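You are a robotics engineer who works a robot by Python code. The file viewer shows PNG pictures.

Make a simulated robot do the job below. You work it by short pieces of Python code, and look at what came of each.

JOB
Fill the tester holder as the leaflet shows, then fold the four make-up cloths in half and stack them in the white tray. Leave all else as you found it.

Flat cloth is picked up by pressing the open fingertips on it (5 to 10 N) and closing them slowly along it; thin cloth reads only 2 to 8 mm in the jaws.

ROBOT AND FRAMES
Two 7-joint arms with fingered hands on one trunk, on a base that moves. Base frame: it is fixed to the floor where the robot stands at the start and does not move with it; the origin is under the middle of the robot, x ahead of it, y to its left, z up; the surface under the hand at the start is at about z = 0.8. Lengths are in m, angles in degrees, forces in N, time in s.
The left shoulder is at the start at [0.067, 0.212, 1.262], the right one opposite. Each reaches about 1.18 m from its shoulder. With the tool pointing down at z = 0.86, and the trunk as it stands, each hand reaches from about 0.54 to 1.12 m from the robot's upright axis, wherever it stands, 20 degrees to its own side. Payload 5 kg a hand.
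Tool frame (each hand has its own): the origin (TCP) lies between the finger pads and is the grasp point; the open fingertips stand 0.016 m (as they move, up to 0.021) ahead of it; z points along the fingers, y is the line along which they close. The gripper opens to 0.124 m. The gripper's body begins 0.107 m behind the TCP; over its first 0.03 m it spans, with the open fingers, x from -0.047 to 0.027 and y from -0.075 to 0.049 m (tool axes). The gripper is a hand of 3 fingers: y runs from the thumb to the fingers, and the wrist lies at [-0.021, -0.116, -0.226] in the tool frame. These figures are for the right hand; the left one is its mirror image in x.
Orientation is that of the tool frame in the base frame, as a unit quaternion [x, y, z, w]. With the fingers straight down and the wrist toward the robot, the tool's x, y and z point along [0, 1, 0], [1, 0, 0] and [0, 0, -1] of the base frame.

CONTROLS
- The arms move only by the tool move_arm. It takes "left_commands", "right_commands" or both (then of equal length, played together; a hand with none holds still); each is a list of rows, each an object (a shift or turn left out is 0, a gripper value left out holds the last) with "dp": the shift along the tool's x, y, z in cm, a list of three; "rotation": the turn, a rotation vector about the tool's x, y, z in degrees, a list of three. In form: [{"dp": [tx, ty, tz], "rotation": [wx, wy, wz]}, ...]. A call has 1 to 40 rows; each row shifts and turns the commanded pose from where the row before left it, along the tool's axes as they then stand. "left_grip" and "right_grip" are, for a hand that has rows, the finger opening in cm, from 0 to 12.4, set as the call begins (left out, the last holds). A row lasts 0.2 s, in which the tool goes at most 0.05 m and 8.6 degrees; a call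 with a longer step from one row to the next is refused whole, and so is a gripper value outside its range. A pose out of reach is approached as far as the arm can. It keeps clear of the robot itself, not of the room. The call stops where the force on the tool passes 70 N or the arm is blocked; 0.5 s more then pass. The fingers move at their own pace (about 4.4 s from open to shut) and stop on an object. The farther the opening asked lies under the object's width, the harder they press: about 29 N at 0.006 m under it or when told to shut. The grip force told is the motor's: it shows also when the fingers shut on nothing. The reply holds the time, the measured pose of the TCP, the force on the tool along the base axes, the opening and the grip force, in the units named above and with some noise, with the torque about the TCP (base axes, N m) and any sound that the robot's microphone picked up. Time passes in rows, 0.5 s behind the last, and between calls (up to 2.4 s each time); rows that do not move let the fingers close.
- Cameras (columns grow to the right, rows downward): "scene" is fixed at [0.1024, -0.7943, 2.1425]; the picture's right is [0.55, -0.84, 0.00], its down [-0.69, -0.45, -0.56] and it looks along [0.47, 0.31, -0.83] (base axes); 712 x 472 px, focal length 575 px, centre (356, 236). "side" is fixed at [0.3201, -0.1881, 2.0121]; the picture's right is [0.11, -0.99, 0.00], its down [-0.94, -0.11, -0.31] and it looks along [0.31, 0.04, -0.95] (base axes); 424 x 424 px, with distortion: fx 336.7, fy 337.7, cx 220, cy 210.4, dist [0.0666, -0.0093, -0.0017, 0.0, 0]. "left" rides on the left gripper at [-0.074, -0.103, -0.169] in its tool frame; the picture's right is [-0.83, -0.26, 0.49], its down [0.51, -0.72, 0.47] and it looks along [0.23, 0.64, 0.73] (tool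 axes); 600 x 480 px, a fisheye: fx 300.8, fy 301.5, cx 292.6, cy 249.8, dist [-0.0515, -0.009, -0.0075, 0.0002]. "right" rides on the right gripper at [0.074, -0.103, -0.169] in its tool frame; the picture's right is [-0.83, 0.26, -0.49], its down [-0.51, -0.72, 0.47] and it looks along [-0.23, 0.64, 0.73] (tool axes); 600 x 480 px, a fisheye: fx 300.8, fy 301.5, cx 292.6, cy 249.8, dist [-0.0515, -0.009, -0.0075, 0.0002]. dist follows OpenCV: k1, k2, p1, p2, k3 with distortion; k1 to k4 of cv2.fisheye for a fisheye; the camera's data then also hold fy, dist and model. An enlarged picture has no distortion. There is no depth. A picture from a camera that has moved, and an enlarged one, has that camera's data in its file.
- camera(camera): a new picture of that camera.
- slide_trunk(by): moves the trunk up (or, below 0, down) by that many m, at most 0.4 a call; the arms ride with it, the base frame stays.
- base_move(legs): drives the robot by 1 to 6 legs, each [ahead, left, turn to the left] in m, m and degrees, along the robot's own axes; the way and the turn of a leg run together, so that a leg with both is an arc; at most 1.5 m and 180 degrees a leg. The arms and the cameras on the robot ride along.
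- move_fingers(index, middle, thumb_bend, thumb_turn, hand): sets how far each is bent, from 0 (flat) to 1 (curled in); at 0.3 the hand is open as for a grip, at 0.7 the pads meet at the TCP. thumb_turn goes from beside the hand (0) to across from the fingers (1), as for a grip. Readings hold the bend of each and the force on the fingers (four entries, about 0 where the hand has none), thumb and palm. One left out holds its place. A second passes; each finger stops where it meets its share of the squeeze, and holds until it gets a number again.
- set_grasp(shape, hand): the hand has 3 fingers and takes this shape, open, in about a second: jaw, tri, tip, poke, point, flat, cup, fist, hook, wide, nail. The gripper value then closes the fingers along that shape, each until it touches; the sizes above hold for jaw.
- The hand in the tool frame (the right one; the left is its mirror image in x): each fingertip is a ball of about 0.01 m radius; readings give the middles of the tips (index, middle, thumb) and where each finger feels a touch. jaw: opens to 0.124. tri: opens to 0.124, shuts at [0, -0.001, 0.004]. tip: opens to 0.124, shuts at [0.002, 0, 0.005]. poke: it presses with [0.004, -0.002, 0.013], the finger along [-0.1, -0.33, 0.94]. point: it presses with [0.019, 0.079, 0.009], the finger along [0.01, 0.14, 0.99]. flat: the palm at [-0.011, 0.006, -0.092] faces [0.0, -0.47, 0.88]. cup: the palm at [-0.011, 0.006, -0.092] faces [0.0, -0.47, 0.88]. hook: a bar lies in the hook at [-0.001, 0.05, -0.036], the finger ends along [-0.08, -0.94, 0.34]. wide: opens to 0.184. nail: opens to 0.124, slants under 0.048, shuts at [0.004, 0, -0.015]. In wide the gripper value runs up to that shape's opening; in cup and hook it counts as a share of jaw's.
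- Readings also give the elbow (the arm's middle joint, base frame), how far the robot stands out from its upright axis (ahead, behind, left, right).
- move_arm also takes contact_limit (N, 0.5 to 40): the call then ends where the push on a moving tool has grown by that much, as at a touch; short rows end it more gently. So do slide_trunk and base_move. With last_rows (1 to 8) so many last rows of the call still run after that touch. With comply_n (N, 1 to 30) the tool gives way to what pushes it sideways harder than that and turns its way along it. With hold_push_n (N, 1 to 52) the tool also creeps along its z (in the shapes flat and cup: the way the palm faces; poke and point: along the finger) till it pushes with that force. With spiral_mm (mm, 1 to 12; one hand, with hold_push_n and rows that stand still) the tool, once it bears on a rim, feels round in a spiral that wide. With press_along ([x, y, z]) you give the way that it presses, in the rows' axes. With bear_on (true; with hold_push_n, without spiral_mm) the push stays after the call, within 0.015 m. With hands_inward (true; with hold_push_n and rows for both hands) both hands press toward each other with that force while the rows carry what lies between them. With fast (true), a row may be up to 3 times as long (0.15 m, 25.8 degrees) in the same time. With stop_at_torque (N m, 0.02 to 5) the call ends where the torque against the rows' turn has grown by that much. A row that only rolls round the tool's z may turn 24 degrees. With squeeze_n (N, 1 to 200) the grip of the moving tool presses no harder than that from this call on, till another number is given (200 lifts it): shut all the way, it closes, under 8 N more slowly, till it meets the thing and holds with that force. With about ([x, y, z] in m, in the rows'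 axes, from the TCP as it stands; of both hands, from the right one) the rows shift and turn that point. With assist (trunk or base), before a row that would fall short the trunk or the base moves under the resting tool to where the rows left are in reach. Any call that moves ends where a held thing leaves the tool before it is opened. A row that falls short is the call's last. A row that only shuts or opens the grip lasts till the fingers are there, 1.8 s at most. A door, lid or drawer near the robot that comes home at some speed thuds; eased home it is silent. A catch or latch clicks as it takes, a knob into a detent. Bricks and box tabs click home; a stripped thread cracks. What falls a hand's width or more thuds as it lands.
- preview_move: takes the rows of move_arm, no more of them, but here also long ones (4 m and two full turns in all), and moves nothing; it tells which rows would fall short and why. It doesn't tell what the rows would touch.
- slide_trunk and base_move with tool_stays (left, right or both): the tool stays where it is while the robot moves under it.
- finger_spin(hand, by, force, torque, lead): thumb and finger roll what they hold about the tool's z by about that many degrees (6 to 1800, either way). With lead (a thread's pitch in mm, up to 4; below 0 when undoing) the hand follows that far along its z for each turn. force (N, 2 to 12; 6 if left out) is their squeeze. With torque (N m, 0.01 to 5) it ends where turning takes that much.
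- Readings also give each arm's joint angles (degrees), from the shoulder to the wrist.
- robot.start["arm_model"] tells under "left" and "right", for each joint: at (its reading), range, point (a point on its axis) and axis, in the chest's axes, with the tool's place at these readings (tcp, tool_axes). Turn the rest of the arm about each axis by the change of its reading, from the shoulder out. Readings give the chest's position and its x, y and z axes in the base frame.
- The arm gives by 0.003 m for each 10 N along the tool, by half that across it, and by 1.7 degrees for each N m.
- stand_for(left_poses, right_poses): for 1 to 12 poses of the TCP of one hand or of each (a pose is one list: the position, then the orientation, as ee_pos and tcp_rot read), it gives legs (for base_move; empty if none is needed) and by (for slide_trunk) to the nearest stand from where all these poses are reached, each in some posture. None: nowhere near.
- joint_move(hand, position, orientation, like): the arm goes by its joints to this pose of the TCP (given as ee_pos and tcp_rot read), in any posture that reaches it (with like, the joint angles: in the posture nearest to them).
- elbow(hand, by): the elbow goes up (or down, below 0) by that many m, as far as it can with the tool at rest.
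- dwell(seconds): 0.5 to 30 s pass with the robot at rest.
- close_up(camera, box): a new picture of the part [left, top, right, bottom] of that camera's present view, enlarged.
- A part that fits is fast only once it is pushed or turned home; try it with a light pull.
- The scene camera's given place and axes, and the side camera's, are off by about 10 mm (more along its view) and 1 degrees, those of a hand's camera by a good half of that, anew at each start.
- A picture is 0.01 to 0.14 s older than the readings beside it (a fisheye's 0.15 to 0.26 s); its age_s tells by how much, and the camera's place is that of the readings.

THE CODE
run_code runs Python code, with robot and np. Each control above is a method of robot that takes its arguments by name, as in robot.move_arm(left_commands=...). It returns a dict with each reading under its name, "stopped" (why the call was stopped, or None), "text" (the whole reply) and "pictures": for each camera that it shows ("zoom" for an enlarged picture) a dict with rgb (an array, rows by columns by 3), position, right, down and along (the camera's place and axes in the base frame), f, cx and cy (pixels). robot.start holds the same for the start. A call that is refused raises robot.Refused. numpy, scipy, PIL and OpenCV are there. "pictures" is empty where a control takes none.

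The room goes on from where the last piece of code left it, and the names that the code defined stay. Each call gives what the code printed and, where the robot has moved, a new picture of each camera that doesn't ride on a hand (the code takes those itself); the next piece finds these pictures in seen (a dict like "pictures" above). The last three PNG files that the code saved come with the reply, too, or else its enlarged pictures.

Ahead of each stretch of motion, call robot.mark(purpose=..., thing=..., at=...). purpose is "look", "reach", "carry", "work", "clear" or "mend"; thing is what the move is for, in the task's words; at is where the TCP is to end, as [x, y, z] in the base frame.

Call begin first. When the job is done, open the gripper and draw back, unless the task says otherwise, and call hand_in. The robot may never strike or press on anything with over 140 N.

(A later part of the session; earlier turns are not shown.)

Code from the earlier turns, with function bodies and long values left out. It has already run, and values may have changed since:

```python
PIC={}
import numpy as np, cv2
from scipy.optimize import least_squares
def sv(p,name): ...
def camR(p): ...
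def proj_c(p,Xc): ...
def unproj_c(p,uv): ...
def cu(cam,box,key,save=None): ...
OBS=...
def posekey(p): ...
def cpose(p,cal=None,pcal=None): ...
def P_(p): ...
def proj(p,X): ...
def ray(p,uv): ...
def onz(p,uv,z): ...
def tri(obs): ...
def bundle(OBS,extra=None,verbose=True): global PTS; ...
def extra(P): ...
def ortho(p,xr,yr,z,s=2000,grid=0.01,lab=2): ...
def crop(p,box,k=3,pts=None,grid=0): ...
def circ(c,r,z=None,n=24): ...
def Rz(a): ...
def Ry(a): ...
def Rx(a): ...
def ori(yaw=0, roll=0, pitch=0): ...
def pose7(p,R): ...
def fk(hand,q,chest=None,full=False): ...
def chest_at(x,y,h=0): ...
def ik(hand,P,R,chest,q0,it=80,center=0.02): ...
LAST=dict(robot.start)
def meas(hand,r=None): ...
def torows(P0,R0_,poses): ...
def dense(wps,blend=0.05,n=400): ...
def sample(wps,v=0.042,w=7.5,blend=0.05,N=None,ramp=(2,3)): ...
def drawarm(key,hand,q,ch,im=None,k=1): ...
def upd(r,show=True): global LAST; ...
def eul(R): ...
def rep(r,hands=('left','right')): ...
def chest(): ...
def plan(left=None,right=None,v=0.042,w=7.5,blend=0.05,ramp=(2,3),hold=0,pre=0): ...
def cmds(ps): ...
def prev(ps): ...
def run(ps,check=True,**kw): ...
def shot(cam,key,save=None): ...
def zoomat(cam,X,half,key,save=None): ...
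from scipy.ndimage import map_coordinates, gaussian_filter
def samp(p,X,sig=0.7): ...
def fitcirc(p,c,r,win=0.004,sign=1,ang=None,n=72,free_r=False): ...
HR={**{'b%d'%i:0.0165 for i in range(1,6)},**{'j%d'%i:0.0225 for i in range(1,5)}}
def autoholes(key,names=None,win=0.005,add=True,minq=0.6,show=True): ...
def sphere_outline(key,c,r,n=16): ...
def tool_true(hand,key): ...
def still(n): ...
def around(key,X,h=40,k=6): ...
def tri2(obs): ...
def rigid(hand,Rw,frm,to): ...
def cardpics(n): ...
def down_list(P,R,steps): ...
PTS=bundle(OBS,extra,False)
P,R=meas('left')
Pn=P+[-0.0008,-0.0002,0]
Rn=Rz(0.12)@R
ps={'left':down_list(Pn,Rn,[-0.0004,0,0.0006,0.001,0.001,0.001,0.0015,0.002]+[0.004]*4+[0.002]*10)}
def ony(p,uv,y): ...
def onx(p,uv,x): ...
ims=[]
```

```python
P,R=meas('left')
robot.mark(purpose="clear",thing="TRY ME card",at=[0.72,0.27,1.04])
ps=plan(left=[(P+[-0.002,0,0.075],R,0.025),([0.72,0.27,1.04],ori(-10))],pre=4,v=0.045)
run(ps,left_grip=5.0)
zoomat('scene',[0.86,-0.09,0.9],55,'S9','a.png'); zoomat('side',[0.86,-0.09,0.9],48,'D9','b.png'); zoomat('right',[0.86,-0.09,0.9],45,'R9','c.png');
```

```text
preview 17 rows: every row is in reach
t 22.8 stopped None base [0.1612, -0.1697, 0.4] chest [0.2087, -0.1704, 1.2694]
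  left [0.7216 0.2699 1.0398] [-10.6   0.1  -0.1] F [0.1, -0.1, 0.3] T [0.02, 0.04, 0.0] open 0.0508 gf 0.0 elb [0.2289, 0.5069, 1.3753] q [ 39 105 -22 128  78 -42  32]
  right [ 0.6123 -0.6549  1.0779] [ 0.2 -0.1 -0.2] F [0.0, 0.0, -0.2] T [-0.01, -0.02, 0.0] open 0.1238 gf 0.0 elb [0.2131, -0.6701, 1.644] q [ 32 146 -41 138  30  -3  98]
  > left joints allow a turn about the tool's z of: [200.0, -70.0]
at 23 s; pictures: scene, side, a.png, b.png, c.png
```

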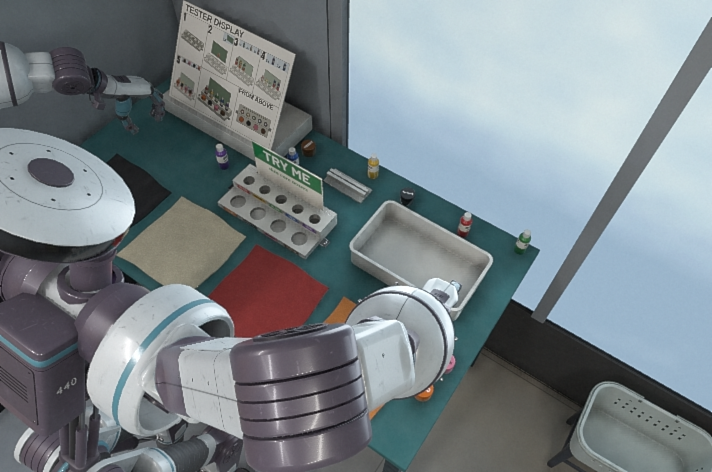

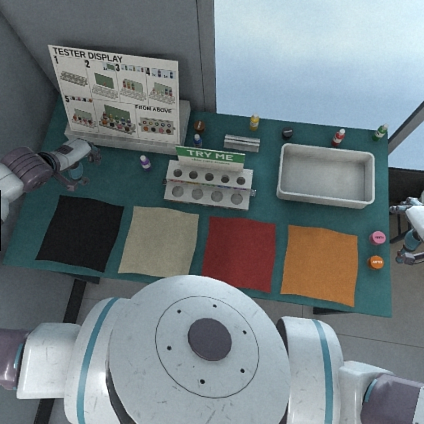

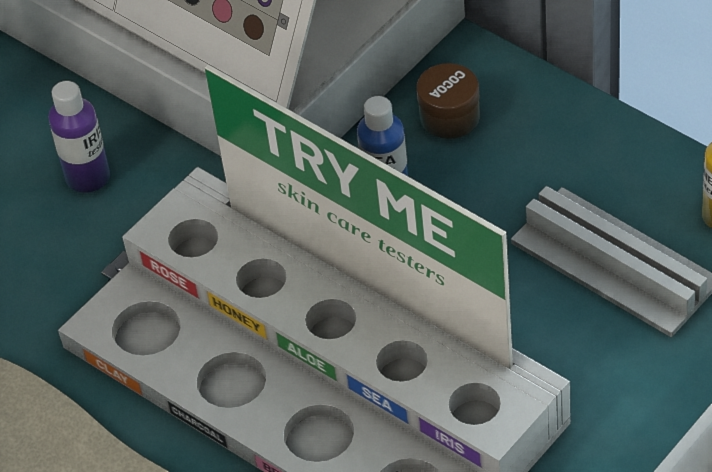

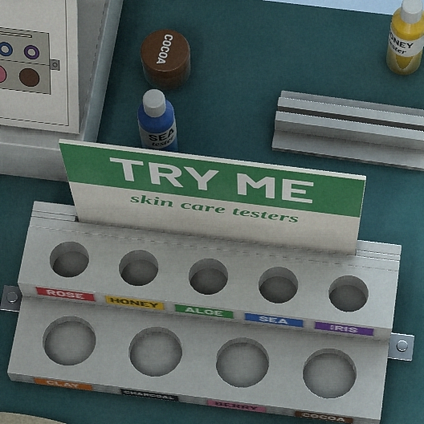

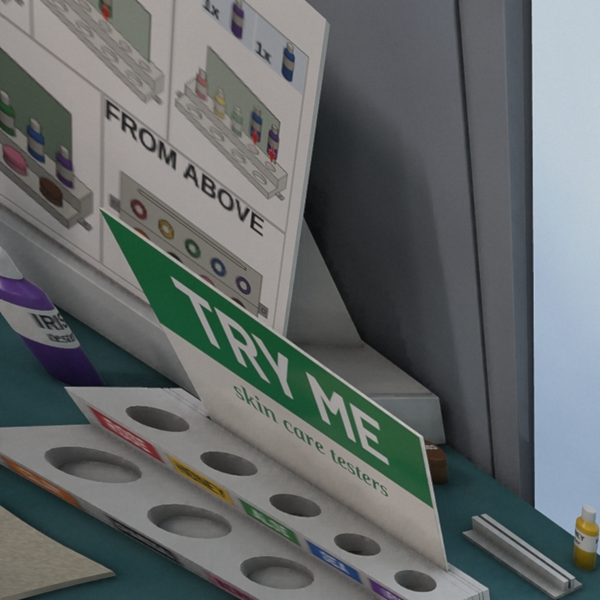

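```python
TL=tri2([('S9',(206.5,66.5)),('D9',(60,141)),('R9',(102,209))]); TR=tri2([('S9',(506,234)),('D9',(365,177)),('R9',(421.5,433))])
for n,a,b in [('lfTL',(209,1),(50,138)),('lfTR',(501,141),(708,209)),('lfBR',(438,397),(714,632)),('lfBL',(170,248),(157,566)),('bkNR',(431,416),(726,655)),('bkFR',(545,304),(765,410))]:
    print(n,tri([('S0l',a),('D0l',(b[0]/2,b[1]/2))]))
for n in ['ROSE','HONEY','ALOE','SEA','IRIS','CLAY','CHAR','BERRY','COCOA','b1','b2','b3','b4','b5','j1','j2','j3','j4','beFR','tabFR']: print(n,PTS[n])
sv(np.vstack([ortho(k,(0.74,1.0),(-0.72,-0.30),0.884,1600,0.02,2) for k in ['S0t','D0t','R1']]),'c.png')
```

```text
[0.8659 0.0271 0.9849] [[0.7, 0.4], [-0.4, -0.1], [-0.6, -0.6]]
[ 0.8601 -0.2106  0.9872] [[-0.5, -2.0], [1.3, -0.3], [-0.9, 1.2]]
lfTL [1.0986 0.4516 1.1229]
lfTR [1.0867 0.0328 1.1266]
lfBR [0.9396 0.0372 0.8661]
lfBL [0.9425 0.4488 0.876 ]
bkNR [0.9177 0.0264 0.8658]
bkFR [1.1349 0.0279 0.8595]
ROSE [ 1.0396 -0.5629  0.8952]
HONEY [ 1.0775 -0.2381  0.8952]
ALOE [ 1.0775 -0.7201  0.8951]
SEA [ 0.9614 -0.0273  0.895 ]
IRIS [0.8535 0.1566 0.8953]
CLAY [ 0.5754 -0.6973  0.841 ]
CHAR [ 1.0527 -0.3724  0.8409]
BERRY [ 0.6635 -0.7074  0.8408]
COCOA [ 1.0432 -0.0229  0.8411]
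b1 [0.8259 0.03   0.8519]
b2 [ 0.8245 -0.0296  0.8519]
b3 [ 0.8232 -0.0892  0.8518]
b4 [ 0.8219 -0.1488  0.8518]
b5 [ 0.8205 -0.2085  0.852 ]
j1 [0.7631 0.024  0.824 ]
j2 [ 0.7614 -0.0505  0.824 ]
j3 [ 0.7597 -0.125   0.824 ]
j4 [ 0.7581 -0.1994  0.8241]
beFR [ 0.6875 -0.0662  0.8089]
tabFR [ 1.11   -0.7692  0.8069]
at 23 s; pictures: c.png
```

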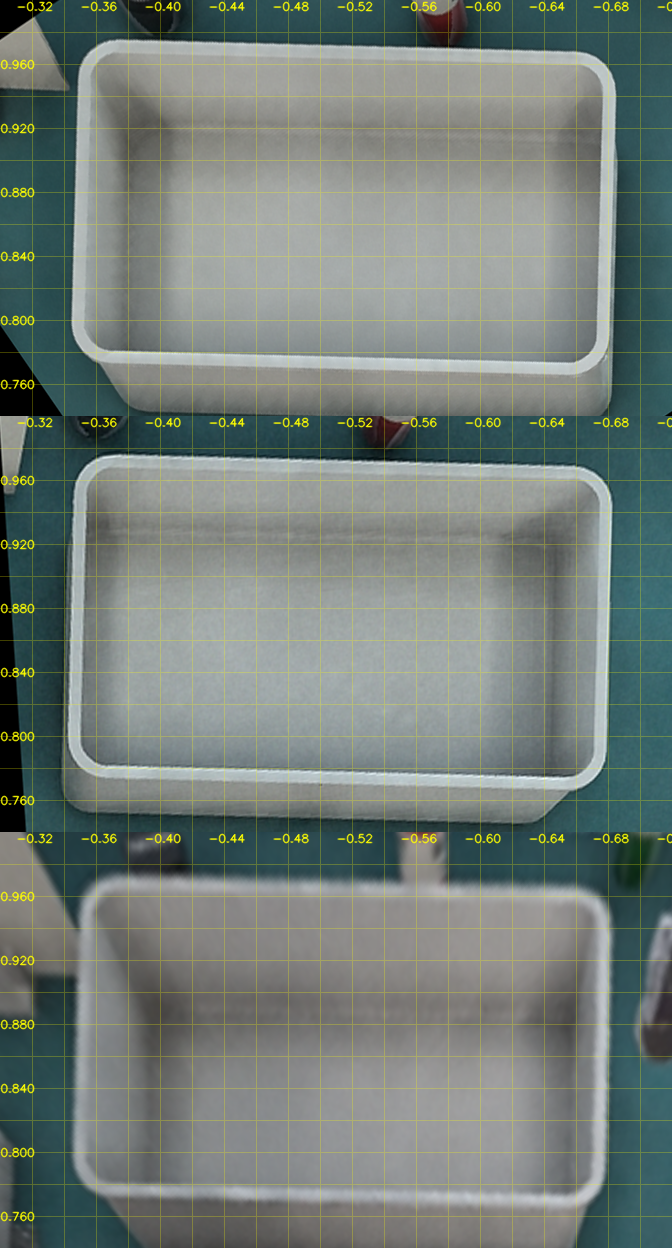

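```python
G={'right':np.array([-0.003,-0.001,0.0045]),'left':np.array([0.003,-0.001,0.0045])}
def tcp_for(hand,X,R): return np.array(X,float)-R@G[hand]
Rg=ori(12,-12); Pg=tcp_for('right',PTS['ROSE']-[0,0,0.034],Rg)
robot.mark(purpose="reach",thing="ROSE tester bottle",at=Pg.tolist())
ps=plan(right=[(Pg+[0,0,0.095],Rg,0.045),(Pg,Rg)],ramp=(2,4))
run(ps,right_grip=5.0)
print(Pg,LAST['right_fingertips'])
shot('right','R10','a.png'); zoomat('right',PTS['ROSE']-[0,0,0.03],70,'R10z','b.png'); zoomat('scene',PTS['ROSE'],40,'S10','c.png');
```

```text
preview 16 rows: every row is in reach
t 26.5 stopped None base [0.1612, -0.1697, 0.4] chest [0.2085, -0.1701, 1.2701]
  left [0.7214 0.2701 1.0399] [-10.6   0.1  -0.1] F [0.1, 0.1, -0.1] T [-0.01, 0.01, 0.0] open 0.0508 gf 0.1 elb [0.2299, 0.508, 1.375] q [ 39 105 -22 128  77 -42  32]
  right [ 1.0389 -0.5589  0.8656] [ 12.  -12.    0.2] F [-0.3, 0.3, 0.0] T [0.0, -0.06, -0.02] open 0.05 gf 0.0 elb [0.5879, -0.685, 1.3538] q [-46 138  35  83  66 -24  50]
  > right joints allow a turn about the tool's z of: [90.0, 0.0]
[ 1.0398 -0.5589  0.865 ] [[0.0073, 0.0354, 0.0048], [-0.0149, 0.0352, 0.0051], [-0.0001, -0.0359, 0.0036]]
at 26 s; pictures: scene, side, a.png, b.png, c.png
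```

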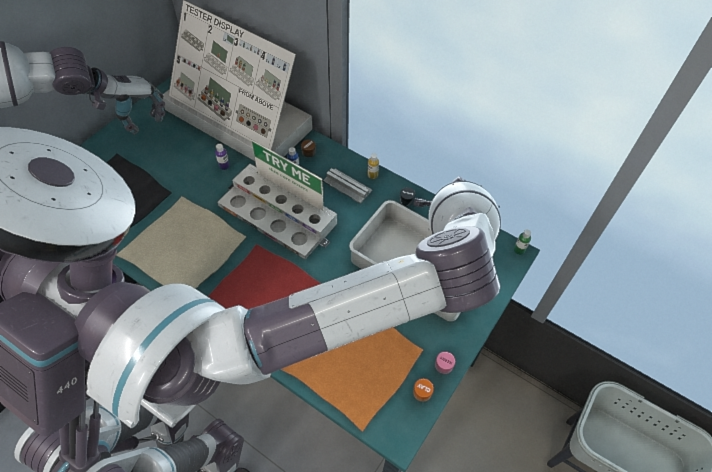

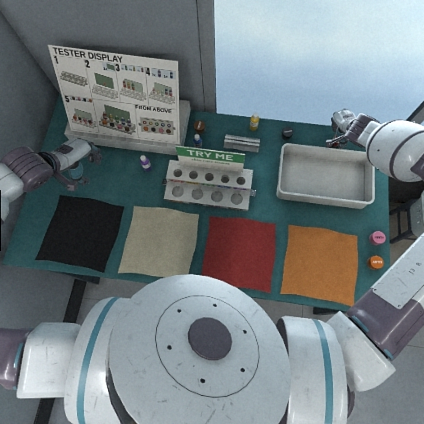

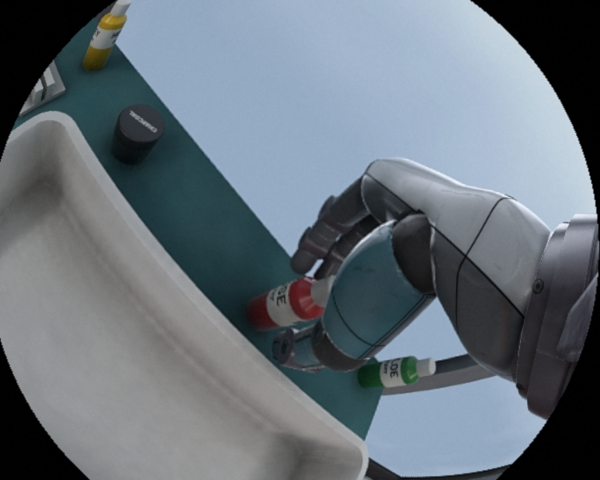

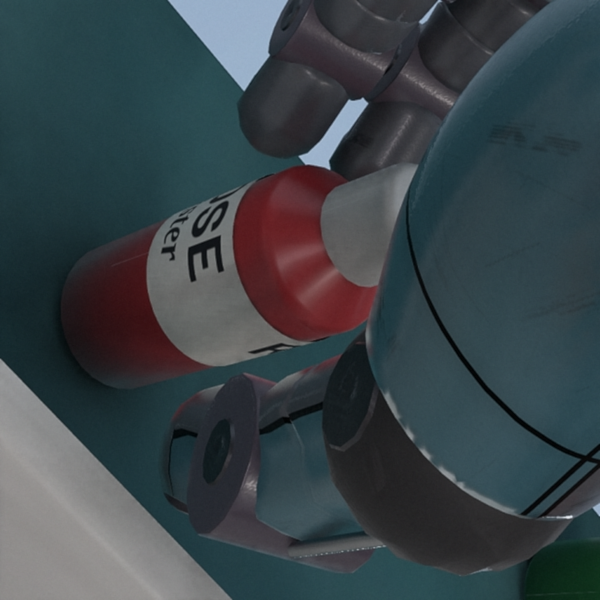

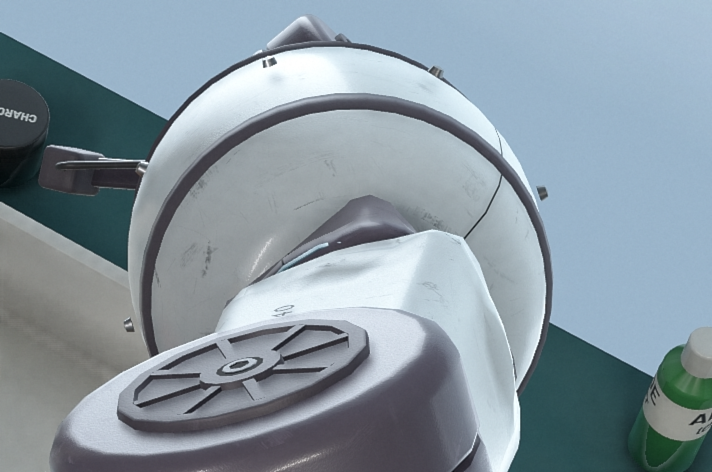

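```python
def botpts(top,ax=np.array([0,0,1.]),n=24):
    a=np.cross(ax,[1,0,0]); a/=np.linalg.norm(a); b=np.cross(ax,a); t=np.linspace(0,2*np.pi,n,endpoint=False); C=np.outer(np.cos(t),a)+np.outer(np.sin(t),b)
    return np.vstack([top-ax*h+C*r for h,r in [(0,0.009),(0.016,0.009),(0.0235,0.015),(0.087,0.015)]])
P,R=meas('right'); tips=np.array(LAST['right_fingertips'])@R.T+P
sv(crop('R10z',[0,0,600,600],2,np.vstack([botpts(PTS['ROSE'])]+[sphere_outline('R10z',t,0.01) for t in tips[:2]])),'a.png')
Rp=ori(88.8,-12); Pp=tcp_for('right',PTS['b1']+[0,0,0.054+0.01],Rp)
ps=plan(right=[(P+[0,0,0.11],R,0.04),([0.76,-0.30,1.0],ori(60,-12),0.1),(Pp+[-0.04,-0.02,0.04],Rp,0.03),(Pp,Rp)])
r=robot.preview_move(**cmds(ps)); print(r['text'])
```

```text
right hand would fall short: row 19, 20, 21, 22, 23 (row 19: joint 1, 2 at its end (1 is at the shoulder); short by 0.036 m and 3.0 degrees; another posture of the arm reaches the last pose; with assist the robot looks for a place from which the rows are in reach)
right fingertips at the last pose, as now bent (base frame): [[0.816, 0.066, 0.912], [0.838, 0.066, 0.917], [0.822, -0.005, 0.914]]
at 26 s; pictures: scene, side, a.png
```

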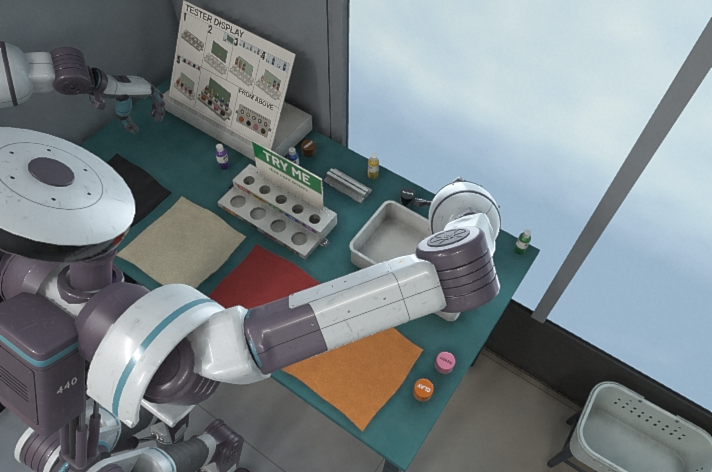

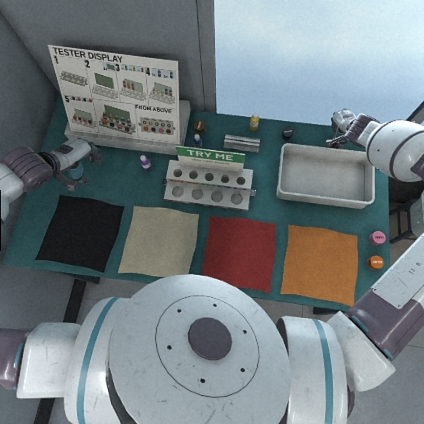

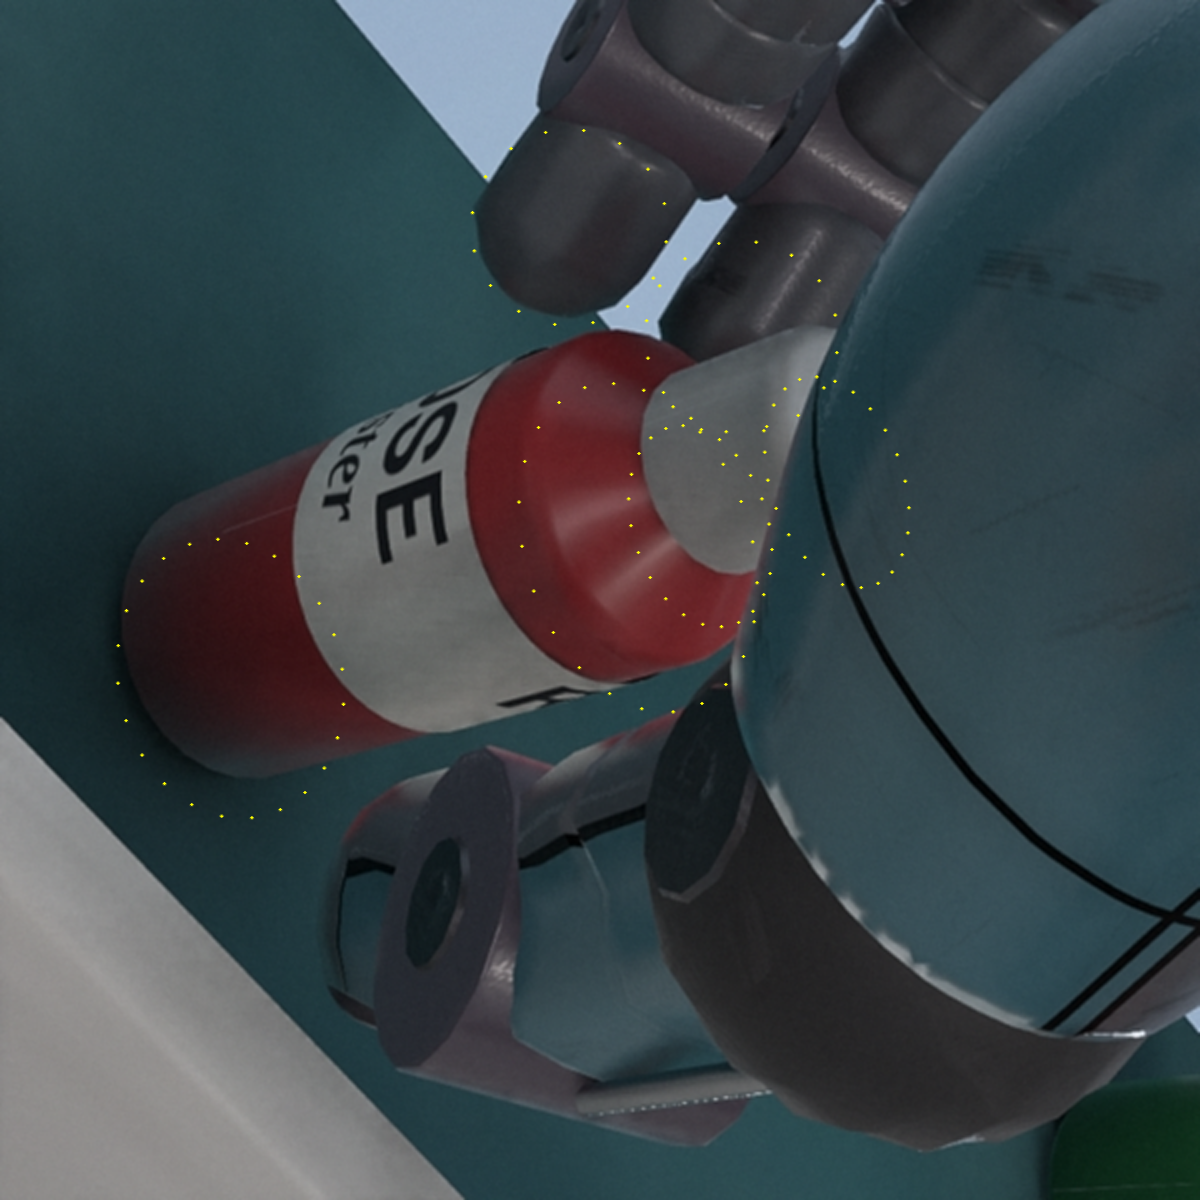

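```python
lib8=r'''
def frame(ax):
    ax=ax/np.linalg.norm(ax); a=np.cross([0,1,0],ax); a/=np.linalg.norm(a); return a,np.cross(ax,a),ax
BOT=dict(rings=[(0.016,0.009,'front'),(0.033,0.0152,'front'),(0.0585,0.0152,'front'),(0.0872,0.0145,'front')],sil=[(0.026,0.083,0.015),(0.002,0.014,0.009)])
JAR=dict(rings=[(0.0004,0.0213,'all'),(0.0335,0.0208,'front')],sil=[(0.002,0.031,0.0213)])
def contour(p,top,ax,M):
    pos,_=cpose(p); a,b,ax=frame(ax); v=pos-top; v=v-ax*(v@ax); dist=np.linalg.norm(v); v/=dist; w=np.cross(ax,v); X=[];T=[]
    for h,r,kind in M['rings']:
        lim=np.arccos(r/dist)*0.9; t=np.linspace(-lim,lim,22) if kind=='front' else np.linspace(0,2*np.pi,48,endpoint=False)
        X.append(top-ax*h+r*(np.outer(np.cos(t),v)+np.outer(np.sin(t),w))); T.append(np.outer(-np.sin(t),v)+np.outer(np.cos(t),w))
    for h0,h1,r in M['sil']:
        th=np.arccos(r/dist); hs=np.arange(h0,h1,0.002)
        for s in(1,-1): X.append(top-np.outer(hs,ax)+r*(np.cos(th)*v+s*np.sin(th)*w)); T.append(np.tile(ax,(len(hs),1)))
    return np.vstack(X),np.vstack(T)
def imsamp(p,uv):
    if '_g' not in p: p['_g']=gaussian_filter(np.asarray(p['rgb']).astype(float),(0.7,0.7,0))
    return np.stack([map_coordinates(p['_g'][:,:,c],[uv[:,1]-0.5,uv[:,0]-0.5],order=1,cval=np.nan) for c in range(3)],1)
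def fitobj(keys,top,ax=(0,0,1.),M=BOT,sig=(0.004,0.004,0.0005,0.002),wins=(0.005,0.0025,0.0012,0.0008),hpiv=0.034,save=None):
    """returns top, axis. sig: priors of x, y, z of the grip point and of the tilt"""
    keys=[keys] if isinstance(keys,str) else keys
    top=np.array(top,float); ax0=np.array(ax,float); ax0/=np.linalg.norm(ax0); g0=top-ax0*hpiv; a,b,_=frame(ax0)
    def pose(x):
        n=ax0+a*x[3]+b*x[4]; n/=np.linalg.norm(n); return g0+x[:3]+n*hpiv,n
    x=np.zeros(5); S=np.array([sig[0],sig[1],sig[2],sig[3],sig[3]])
    for w in wins:
        D=[]
        for k in keys:
            p=PIC[k]; X,T=contour(p,*pose(x),M); u=proj(p,X); t=proj(p,X+T*1e-4)-u; t/=np.linalg.norm(t,axis=1,keepdims=True); n=np.c_[-t[:,1],t[:,0]]
            pos,Rc=cpose(p); sc=p['f']/((X.mean(0)-pos)@Rc[:,2]); s=np.arange(-max(w*sc,2),max(w*sc,2)+.01,0.25)
            I=imsamp(p,(u[:,None]+n[:,None]*s[None,:,None]).reshape(-1,2)).reshape(len(u),len(s),3)
            Gd=np.nan_to_num(np.linalg.norm(np.gradient(I,axis=1),axis=2))*4; Gd=np.sqrt(Gd)*np.exp(-0.5*(s/s[-1])**2*0.7); j=Gd.argmax(1); ok=(j>0)&(j<len(s)-1)&(Gd.max(1)>1.6)
            D.append((p,u+n*s[j][:,None],n,ok,sc))
        def res(x):
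            r=[((proj(p,contour(p,*pose(x),M)[0])-e)*n).sum(1)[ok]/max(sc*max(w/6,0.0002),0.4) for p,e,n,ok,sc in D]
            return np.concatenate(r)
        def full(x):
            r=res(x); return np.r_[np.sign(r)*np.sqrt(np.log1p(r*r)),3*x/S]
        x=least_squares(full,x,x_scale=S).x
    r=res(x); top,n=pose(x)
    if save:
        ims=[]
        for k in keys:
            p=PIC[k]; X=contour(p,top,n,M)[0]; u=proj(p,X); H,W=p['rgb'].shape[:2]; c=(u.min(0)+u.max(0))/2; h=int((u.max(0)-u.min(0)).max()*0.6)+5
            bx=[max(int(c[0]-h),0),max(int(c[1]-h),0),min(int(c[0]+h),W),min(int(c[1]+h),H)]; kk=640/(2*h)
            im=crop(p,bx,kk,X); t=np.zeros((644,644,3),np.uint8); t[:im.shape[0],:im.shape[1]]=im; ims.append(t)
        sv(np.hstack(ims),save)
    print('fit top',top,'tilt deg',np.degrees(n[:2]).round(2),'inliers',int((np.abs(r)<1.5).sum()),'of',len(r))
    return top,n
'''
open('lib8.py','w').write(lib8); exec(lib8)
fitobj(['L2s','S0c'],PTS['SEA'],save='a.png')
top,n=fitobj('R10z',PTS['ROSE']+[0.004,0.001,0],save='b.png'); print(top-PTS['ROSE'])
zoomat('right',PTS['CHAR'],70,'R10c'); zoomat('right',PTS['ALOE']-[0,0,0.04],45,'R10a')
t2,_=fitobj('R10a',PTS['ALOE']+[0.004,0.001,0]); print(t2-PTS['ALOE'])
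t3,_=fitobj('R10c',PTS['CHAR']+[0.004,0.001,0],M=JAR,hpiv=0.012,save='c.png'); print(t3-PTS['CHAR'])
ch=chest(); q=LAST['right_joint angles']
qa,e,a,_=ik('right',P+[0,0,0.16],R,ch,q,center=0); print(qa,e)
for tgt,yaw in [([0.74,-0.2,1.05],70),([0.76,-0.02,1.02],88.8)]:
  for seed in ([75,40,-65,100,70,-60,-10],[95,50,-95,100,70,-60,-10]):
    qb,e,a,pt=ik('right',np.array(tgt),ori(yaw,-12),ch,seed,center=0); print('to',qb.round(),e,pt[3])
    for s in np.linspace(0,1,7):
        p_,R_,_,pt=fk('right',qa+(qb-qa)*s,ch,True); print('    ',p_.round(2),R_[:,2].round(2),pt[3].round(2))
```

```text
fit top [ 0.9621 -0.0275  0.8954] tilt deg [-0.05  0.05] inliers 167 of 281
fit top [ 1.0447 -0.5616  0.8954] tilt deg [0.03 0.04] inliers 77 of 132
[0.0051 0.0013 0.0002]
fit top [ 1.0829 -0.7189  0.8951] tilt deg [-0.02 -0.01] inliers 78 of 126
[ 0.0054  0.0012 -0.    ]
fit top [ 1.0574 -0.3706  0.8412] tilt deg [-0.01 -0.01] inliers 70 of 93
[0.0047 0.0018 0.0003]
[-30.1536 137.0441  32.2363  87.3451  86.0046 -31.355   32.5618] 2.482534153247273e-16
to [ 90.  45. -59. 130.  68. -75.   4.] 4.965068306494546e-16 [ 0.5593 -0.6996  1.1234]
     [ 1.04 -0.56  1.03] [ 0.04 -0.2  -0.98] [ 0.55 -0.69  1.44]
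     [ 0.93 -0.75  1.07] [-0.02 -0.27 -0.96] [ 0.41 -0.78  1.45]
     [ 0.82 -0.81  1.03] [-0.09 -0.19 -0.98] [ 0.3  -0.84  1.38]
     [ 0.77 -0.73  0.96] [-0.12 -0.05 -0.99] [ 0.26 -0.86  1.27]
     [ 0.78 -0.57  0.93] [-0.11  0.04 -0.99] [ 0.31 -0.84  1.15]
     [ 0.78 -0.37  0.98] [-0.02  0.02 -1.  ] [ 0.43 -0.79  1.1 ]
     [ 0.74 -0.2   1.05] [ 0.2  -0.07 -0.98] [ 0.56 -0.7   1.12]
to [109.  50. -81. 130.  72. -61.   9.] 2.220446049250313e-16 [ 0.5608 -0.7254  1.2297]
     [ 1.04 -0.56  1.03] [ 0.04 -0.2  -0.98] [ 0.55 -0.69  1.44]
     [ 0.93 -0.76  1.09] [ 0.01 -0.27 -0.96] [ 0.4  -0.78  1.47]
     [ 0.82 -0.82  1.05] [-0.03 -0.16 -0.99] [ 0.29 -0.84  1.4 ]
     [ 0.79 -0.73  0.97] [-0.05  0.01 -1.  ] [ 0.26 -0.86  1.28]
     [ 0.8  -0.55  0.95] [-0.04  0.12 -0.99] [ 0.32 -0.85  1.19]
     [ 0.8  -0.35  1.  ] [ 0.02  0.09 -1.  ] [ 0.44 -0.8   1.16]
     [ 0.74 -0.2   1.05] [ 0.2  -0.07 -0.98] [ 0.56 -0.73  1.23]
to [ 92.  24. -66. 114.  69. -73. -10.] 6.176102837129936e-16 [ 0.6474 -0.5436  1.0952]
     [ 1.04 -0.56  1.03] [ 0.04 -0.2  -0.98] [ 0.55 -0.69  1.44]
     [ 0.92 -0.8   1.06] [-0.03 -0.26 -0.97] [ 0.39 -0.8   1.43]
     [ 0.8  -0.86  0.97] [-0.11 -0.12 -0.99] [ 0.28 -0.85  1.33]
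     [ 0.78 -0.74  0.86] [-0.15  0.07 -0.99] [ 0.27 -0.85  1.18]
     [ 0.82 -0.5   0.84] [-0.16  0.16 -0.97] [ 0.36 -0.79  1.05]
     [ 0.83 -0.23  0.92] [-0.06  0.12 -0.99] [ 0.51 -0.69  1.02]
     [ 0.76 -0.02  1.02] [ 0.21 -0.   -0.98] [ 0.65 -0.54  1.1 ]
to [107.  28. -82. 114.  75. -59.  -5.] 4.476662236260899e-16 [ 0.6641 -0.5708  1.1999]
     [ 1.04 -0.56  1.03] [ 0.04 -0.2  -0.98] [ 0.55 -0.69  1.44]
     [ 0.92 -0.8   1.07] [ 0.01 -0.24 -0.97] [ 0.39 -0.8   1.44]
     [ 0.81 -0.86  0.99] [-0.04 -0.08 -1.  ] [ 0.28 -0.85  1.34]
     [ 0.81 -0.72  0.88] [-0.06  0.14 -0.99] [ 0.28 -0.85  1.19]
     [ 0.85 -0.47  0.87] [-0.08  0.25 -0.96] [ 0.39 -0.8   1.09]
     [ 0.85 -0.2   0.95] [-0.03  0.19 -0.98] [ 0.54 -0.7   1.09]
     [ 0.76 -0.02  1.02] [ 0.21 -0.   -0.98] [ 0.66 -0.57  1.2 ]
at 26 s; pictures: a.png, b.png, c.png
```

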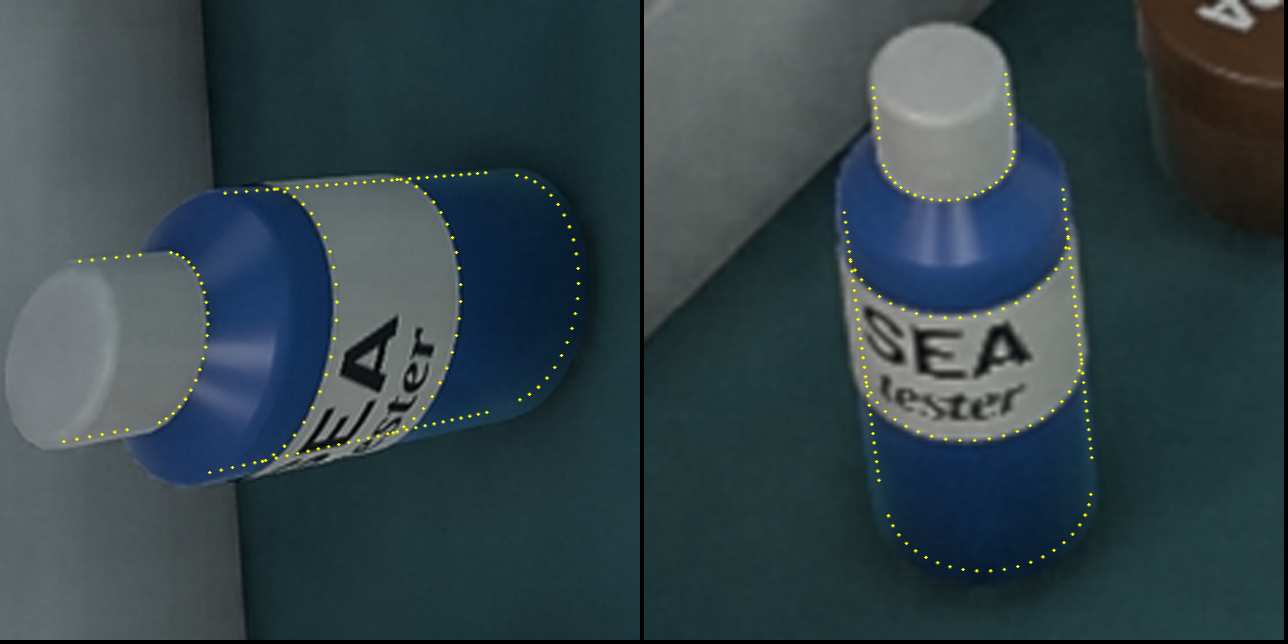

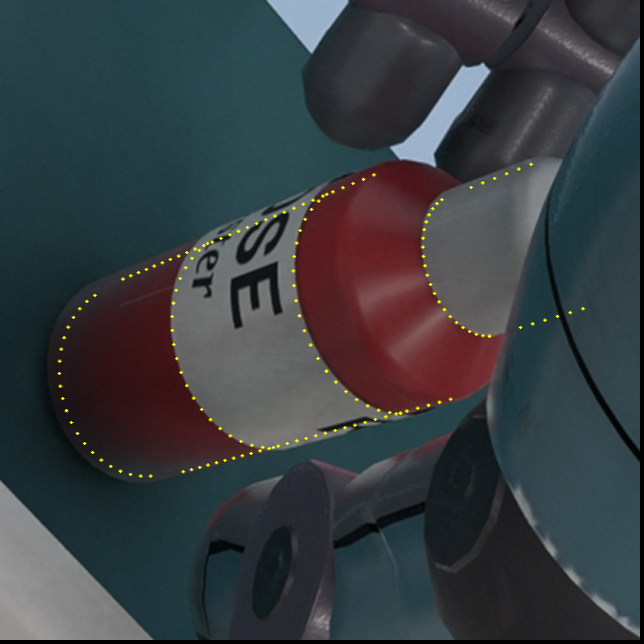

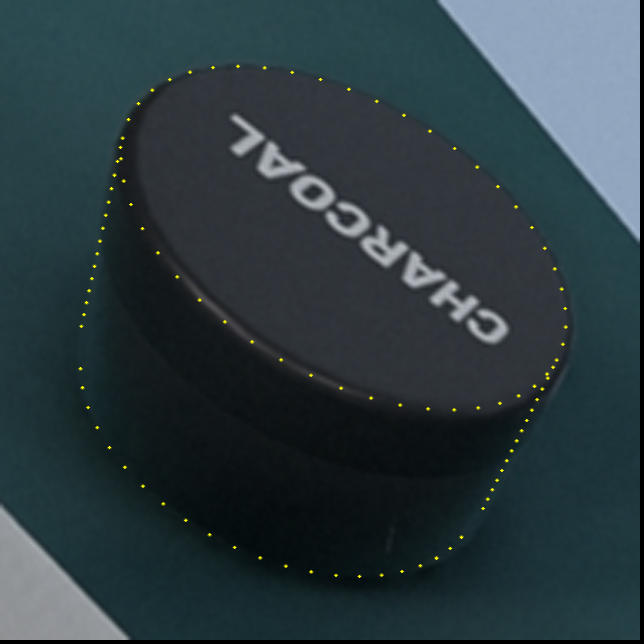

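```python
def fitmodel(items,M,wins=(0.002,0.0012,0.0008)):
    import copy
    M=copy.deepcopy(M); nr=len(M['rings']); ns=len(M['sil'])
    def mk(x):
        return dict(rings=[(h+x[2*i],r+x[2*i+1],k) for i,(h,r,k) in enumerate(M['rings'])],sil=[(a,b,r+x[2*nr+i]) for i,(a,b,r) in enumerate(M['sil'])])
    n0=2*nr+ns; x=np.zeros(n0+2*len(items)); up=np.array([0,0,1.])
    for w in wins:
        D=[]
        for i,(k,top) in enumerate(items):
            p=PIC[k]; X,T=contour(p,top+np.r_[x[n0+2*i:n0+2*i+2],0],up,mk(x)); u=proj(p,X); t=proj(p,X+T*1e-4)-u; t/=np.linalg.norm(t,axis=1,keepdims=True); n=np.c_[-t[:,1],t[:,0]]
            pos,Rc=cpose(p); sc=p['f']/((X.mean(0)-pos)@Rc[:,2]); s=np.arange(-max(w*sc,2),max(w*sc,2)+.01,0.25)
            I=imsamp(p,(u[:,None]+n[:,None]*s[None,:,None]).reshape(-1,2)).reshape(len(u),len(s),3)
            Gd=np.nan_to_num(np.linalg.norm(np.gradient(I,axis=1),axis=2))*4; j=Gd.argmax(1); ok=(j>0)&(j<len(s)-1)&(Gd.max(1)>2)
            D.append((p,top,u+n*s[j][:,None],n,ok,sc))
        def f(x):
            r=np.concatenate([((proj(p,contour(p,top+np.r_[x[n0+2*i:n0+2*i+2],0],up,mk(x))[0])-e)*n).sum(1)[ok]/max(sc*w/5,0.4) for i,(p,top,e,n,ok,sc) in enumerate(D)])
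            return np.r_[np.sign(r)*np.sqrt(np.log1p(r*r)),x/0.001]
        x=least_squares(f,x,x_scale=0.001).x
    return mk(x),x[n0:]
zoomat('left',PTS['IRIS']-[0,0,0.04],50,'L10i')
ti,_=fitobj('L10i',PTS['IRIS'])
B0=dict(rings=[(0.016,0.009,'front'),(0.032,0.016,'front'),(0.0575,0.016,'front'),(0.0872,0.0152,'front')],sil=[(0.025,0.031,0.0156),(0.034,0.056,0.016),(0.060,0.083,0.0156),(0.002,0.014,0.009)])
Mb,d=fitmodel([('L2s',np.array([0.9621,-0.0275,0.8952])),('S0c',PTS['SEA']),('L0c',PTS['SEA']),('R10z',np.array([1.0447,-0.5616,0.8952])),('R10a',np.array([1.0829,-0.7189,0.8952])),('L10i',ti),('S0t',PTS['ALOE']),('R1b',PTS['ALOE'])],B0)
print({k:[tuple(round(float(z),4) if not isinstance(z,str) else z for z in t) for t in v] for k,v in Mb.items()},d)
BOT=Mb
top,n=fitobj('R10z',PTS['ROSE']+[0.005,0.001,0],M=BOT,save='b.png'); fitobj(['L2s','L10i'][1:],PTS['IRIS'],M=BOT,save='a.png')
```

```text
fit top [0.8532 0.1612 0.8954] tilt deg [0.03 0.06] inliers 79 of 128
{'rings': [(0.016, 0.0094, 'front'), (0.0317, 0.0162, 'front'), (0.0576, 0.0163, 'front'), (0.0889, 0.0158, 'front')], 'sil': [(0.025, 0.031, 0.0158), (0.034, 0.056, 0.0162), (0.06, 0.083, 0.0159), (0.002, 0.014, 0.0094)]} [-0.0001  0.0009  0.001   0.0005  0.0022  0.0009  0.0007  0.      0.0001  0.0001  0.0005  0.0004  0.001  -0.0012  0.0015 -0.0009]
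fit top [ 1.0454 -0.5616  0.8951] tilt deg [-0.02 -0.03] inliers 137 of 147
fit top [0.8538 0.1616 0.8953] tilt deg [0.02 0.05] inliers 141 of 152
at 26 s; pictures: b.png, a.png
```

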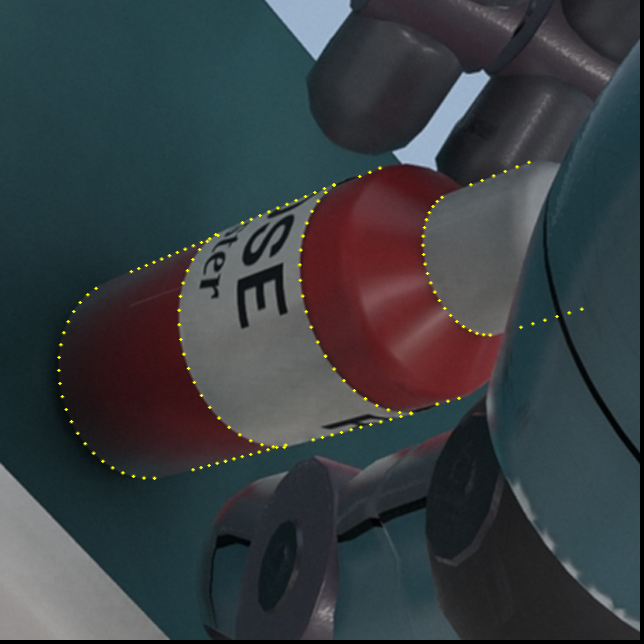

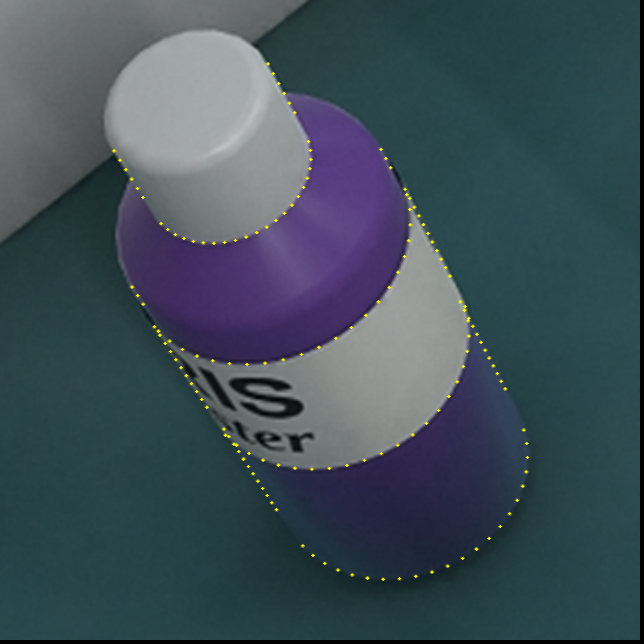

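```python
P,R=meas('right'); Pg=tcp_for('right',top-[0,0,0.034],R); print(Pg-P)
robot.mark(purpose="reach",thing="ROSE tester bottle",at=Pg.tolist())
r=run({'right':[(Pg,R)]*6},check=False,right_grip=1.5,squeeze_n=14)
print(LAST['right_fingertips'],LAST['right_finger forces'])
zoomat('right',top-[0,0,0.045],70,'R11z')
top1,n1=fitobj('R11z',top,M=BOT,sig=(0.003,0.003,0.001,0.03),save='a.png')
P,R=meas('right'); print('grip pt in tool',R.T@(top1-n1*0.034-P))
```

```text
[ 0.0067  0.0013 -0.0007]
t 28.0 stopped None base [0.1612, -0.1697, 0.4] chest [0.2086, -0.1704, 1.27]
  left [0.7216 0.2698 1.0399] [-10.6   0.1  -0.1] F [0.0, 0.1, 0.0] T [-0.01, 0.0, 0.0] open 0.0508 gf 0.1 elb [0.2299, 0.508, 1.375] q [ 39 105 -22 128  77 -42  32]
  right [ 1.0463 -0.5576  0.8644] [ 12.  -12.    0.2] F [-0.2, 0.1, -0.2] T [0.02, -0.07, -0.02] open 0.0264 gf 9.9 elb [0.5929, -0.6789, 1.352] q [-46 139  35  82  67 -24  49]
  > left_mean force: [0.13, 0.06, 0.0]
  > right_mean force: [-0.38, 0.17, -0.12]
  > right_touch: [[0.0046, 0.0154, 0.0049], [-0.0118, 0.0157, 0.0029], [-0.0005, -0.0138, 0.0044]]
  > right joints allow a turn about the tool's z of: [90.0, 0.0]
[[0.0087, 0.0216, 0.0057], [-0.016, 0.0222, 0.0034], [-0.0005, -0.0221, 0.0032]] [3.8, 2.5, 0.1, 0.0, 7.1, 0.0]
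fit top [ 1.0505 -0.5626  0.8957] tilt deg [ 2.19 -0.65] inliers 114 of 131
grip pt in tool [-0.0044  0.0019  0.0036]
at 28 s; pictures: scene, side, a.png
```

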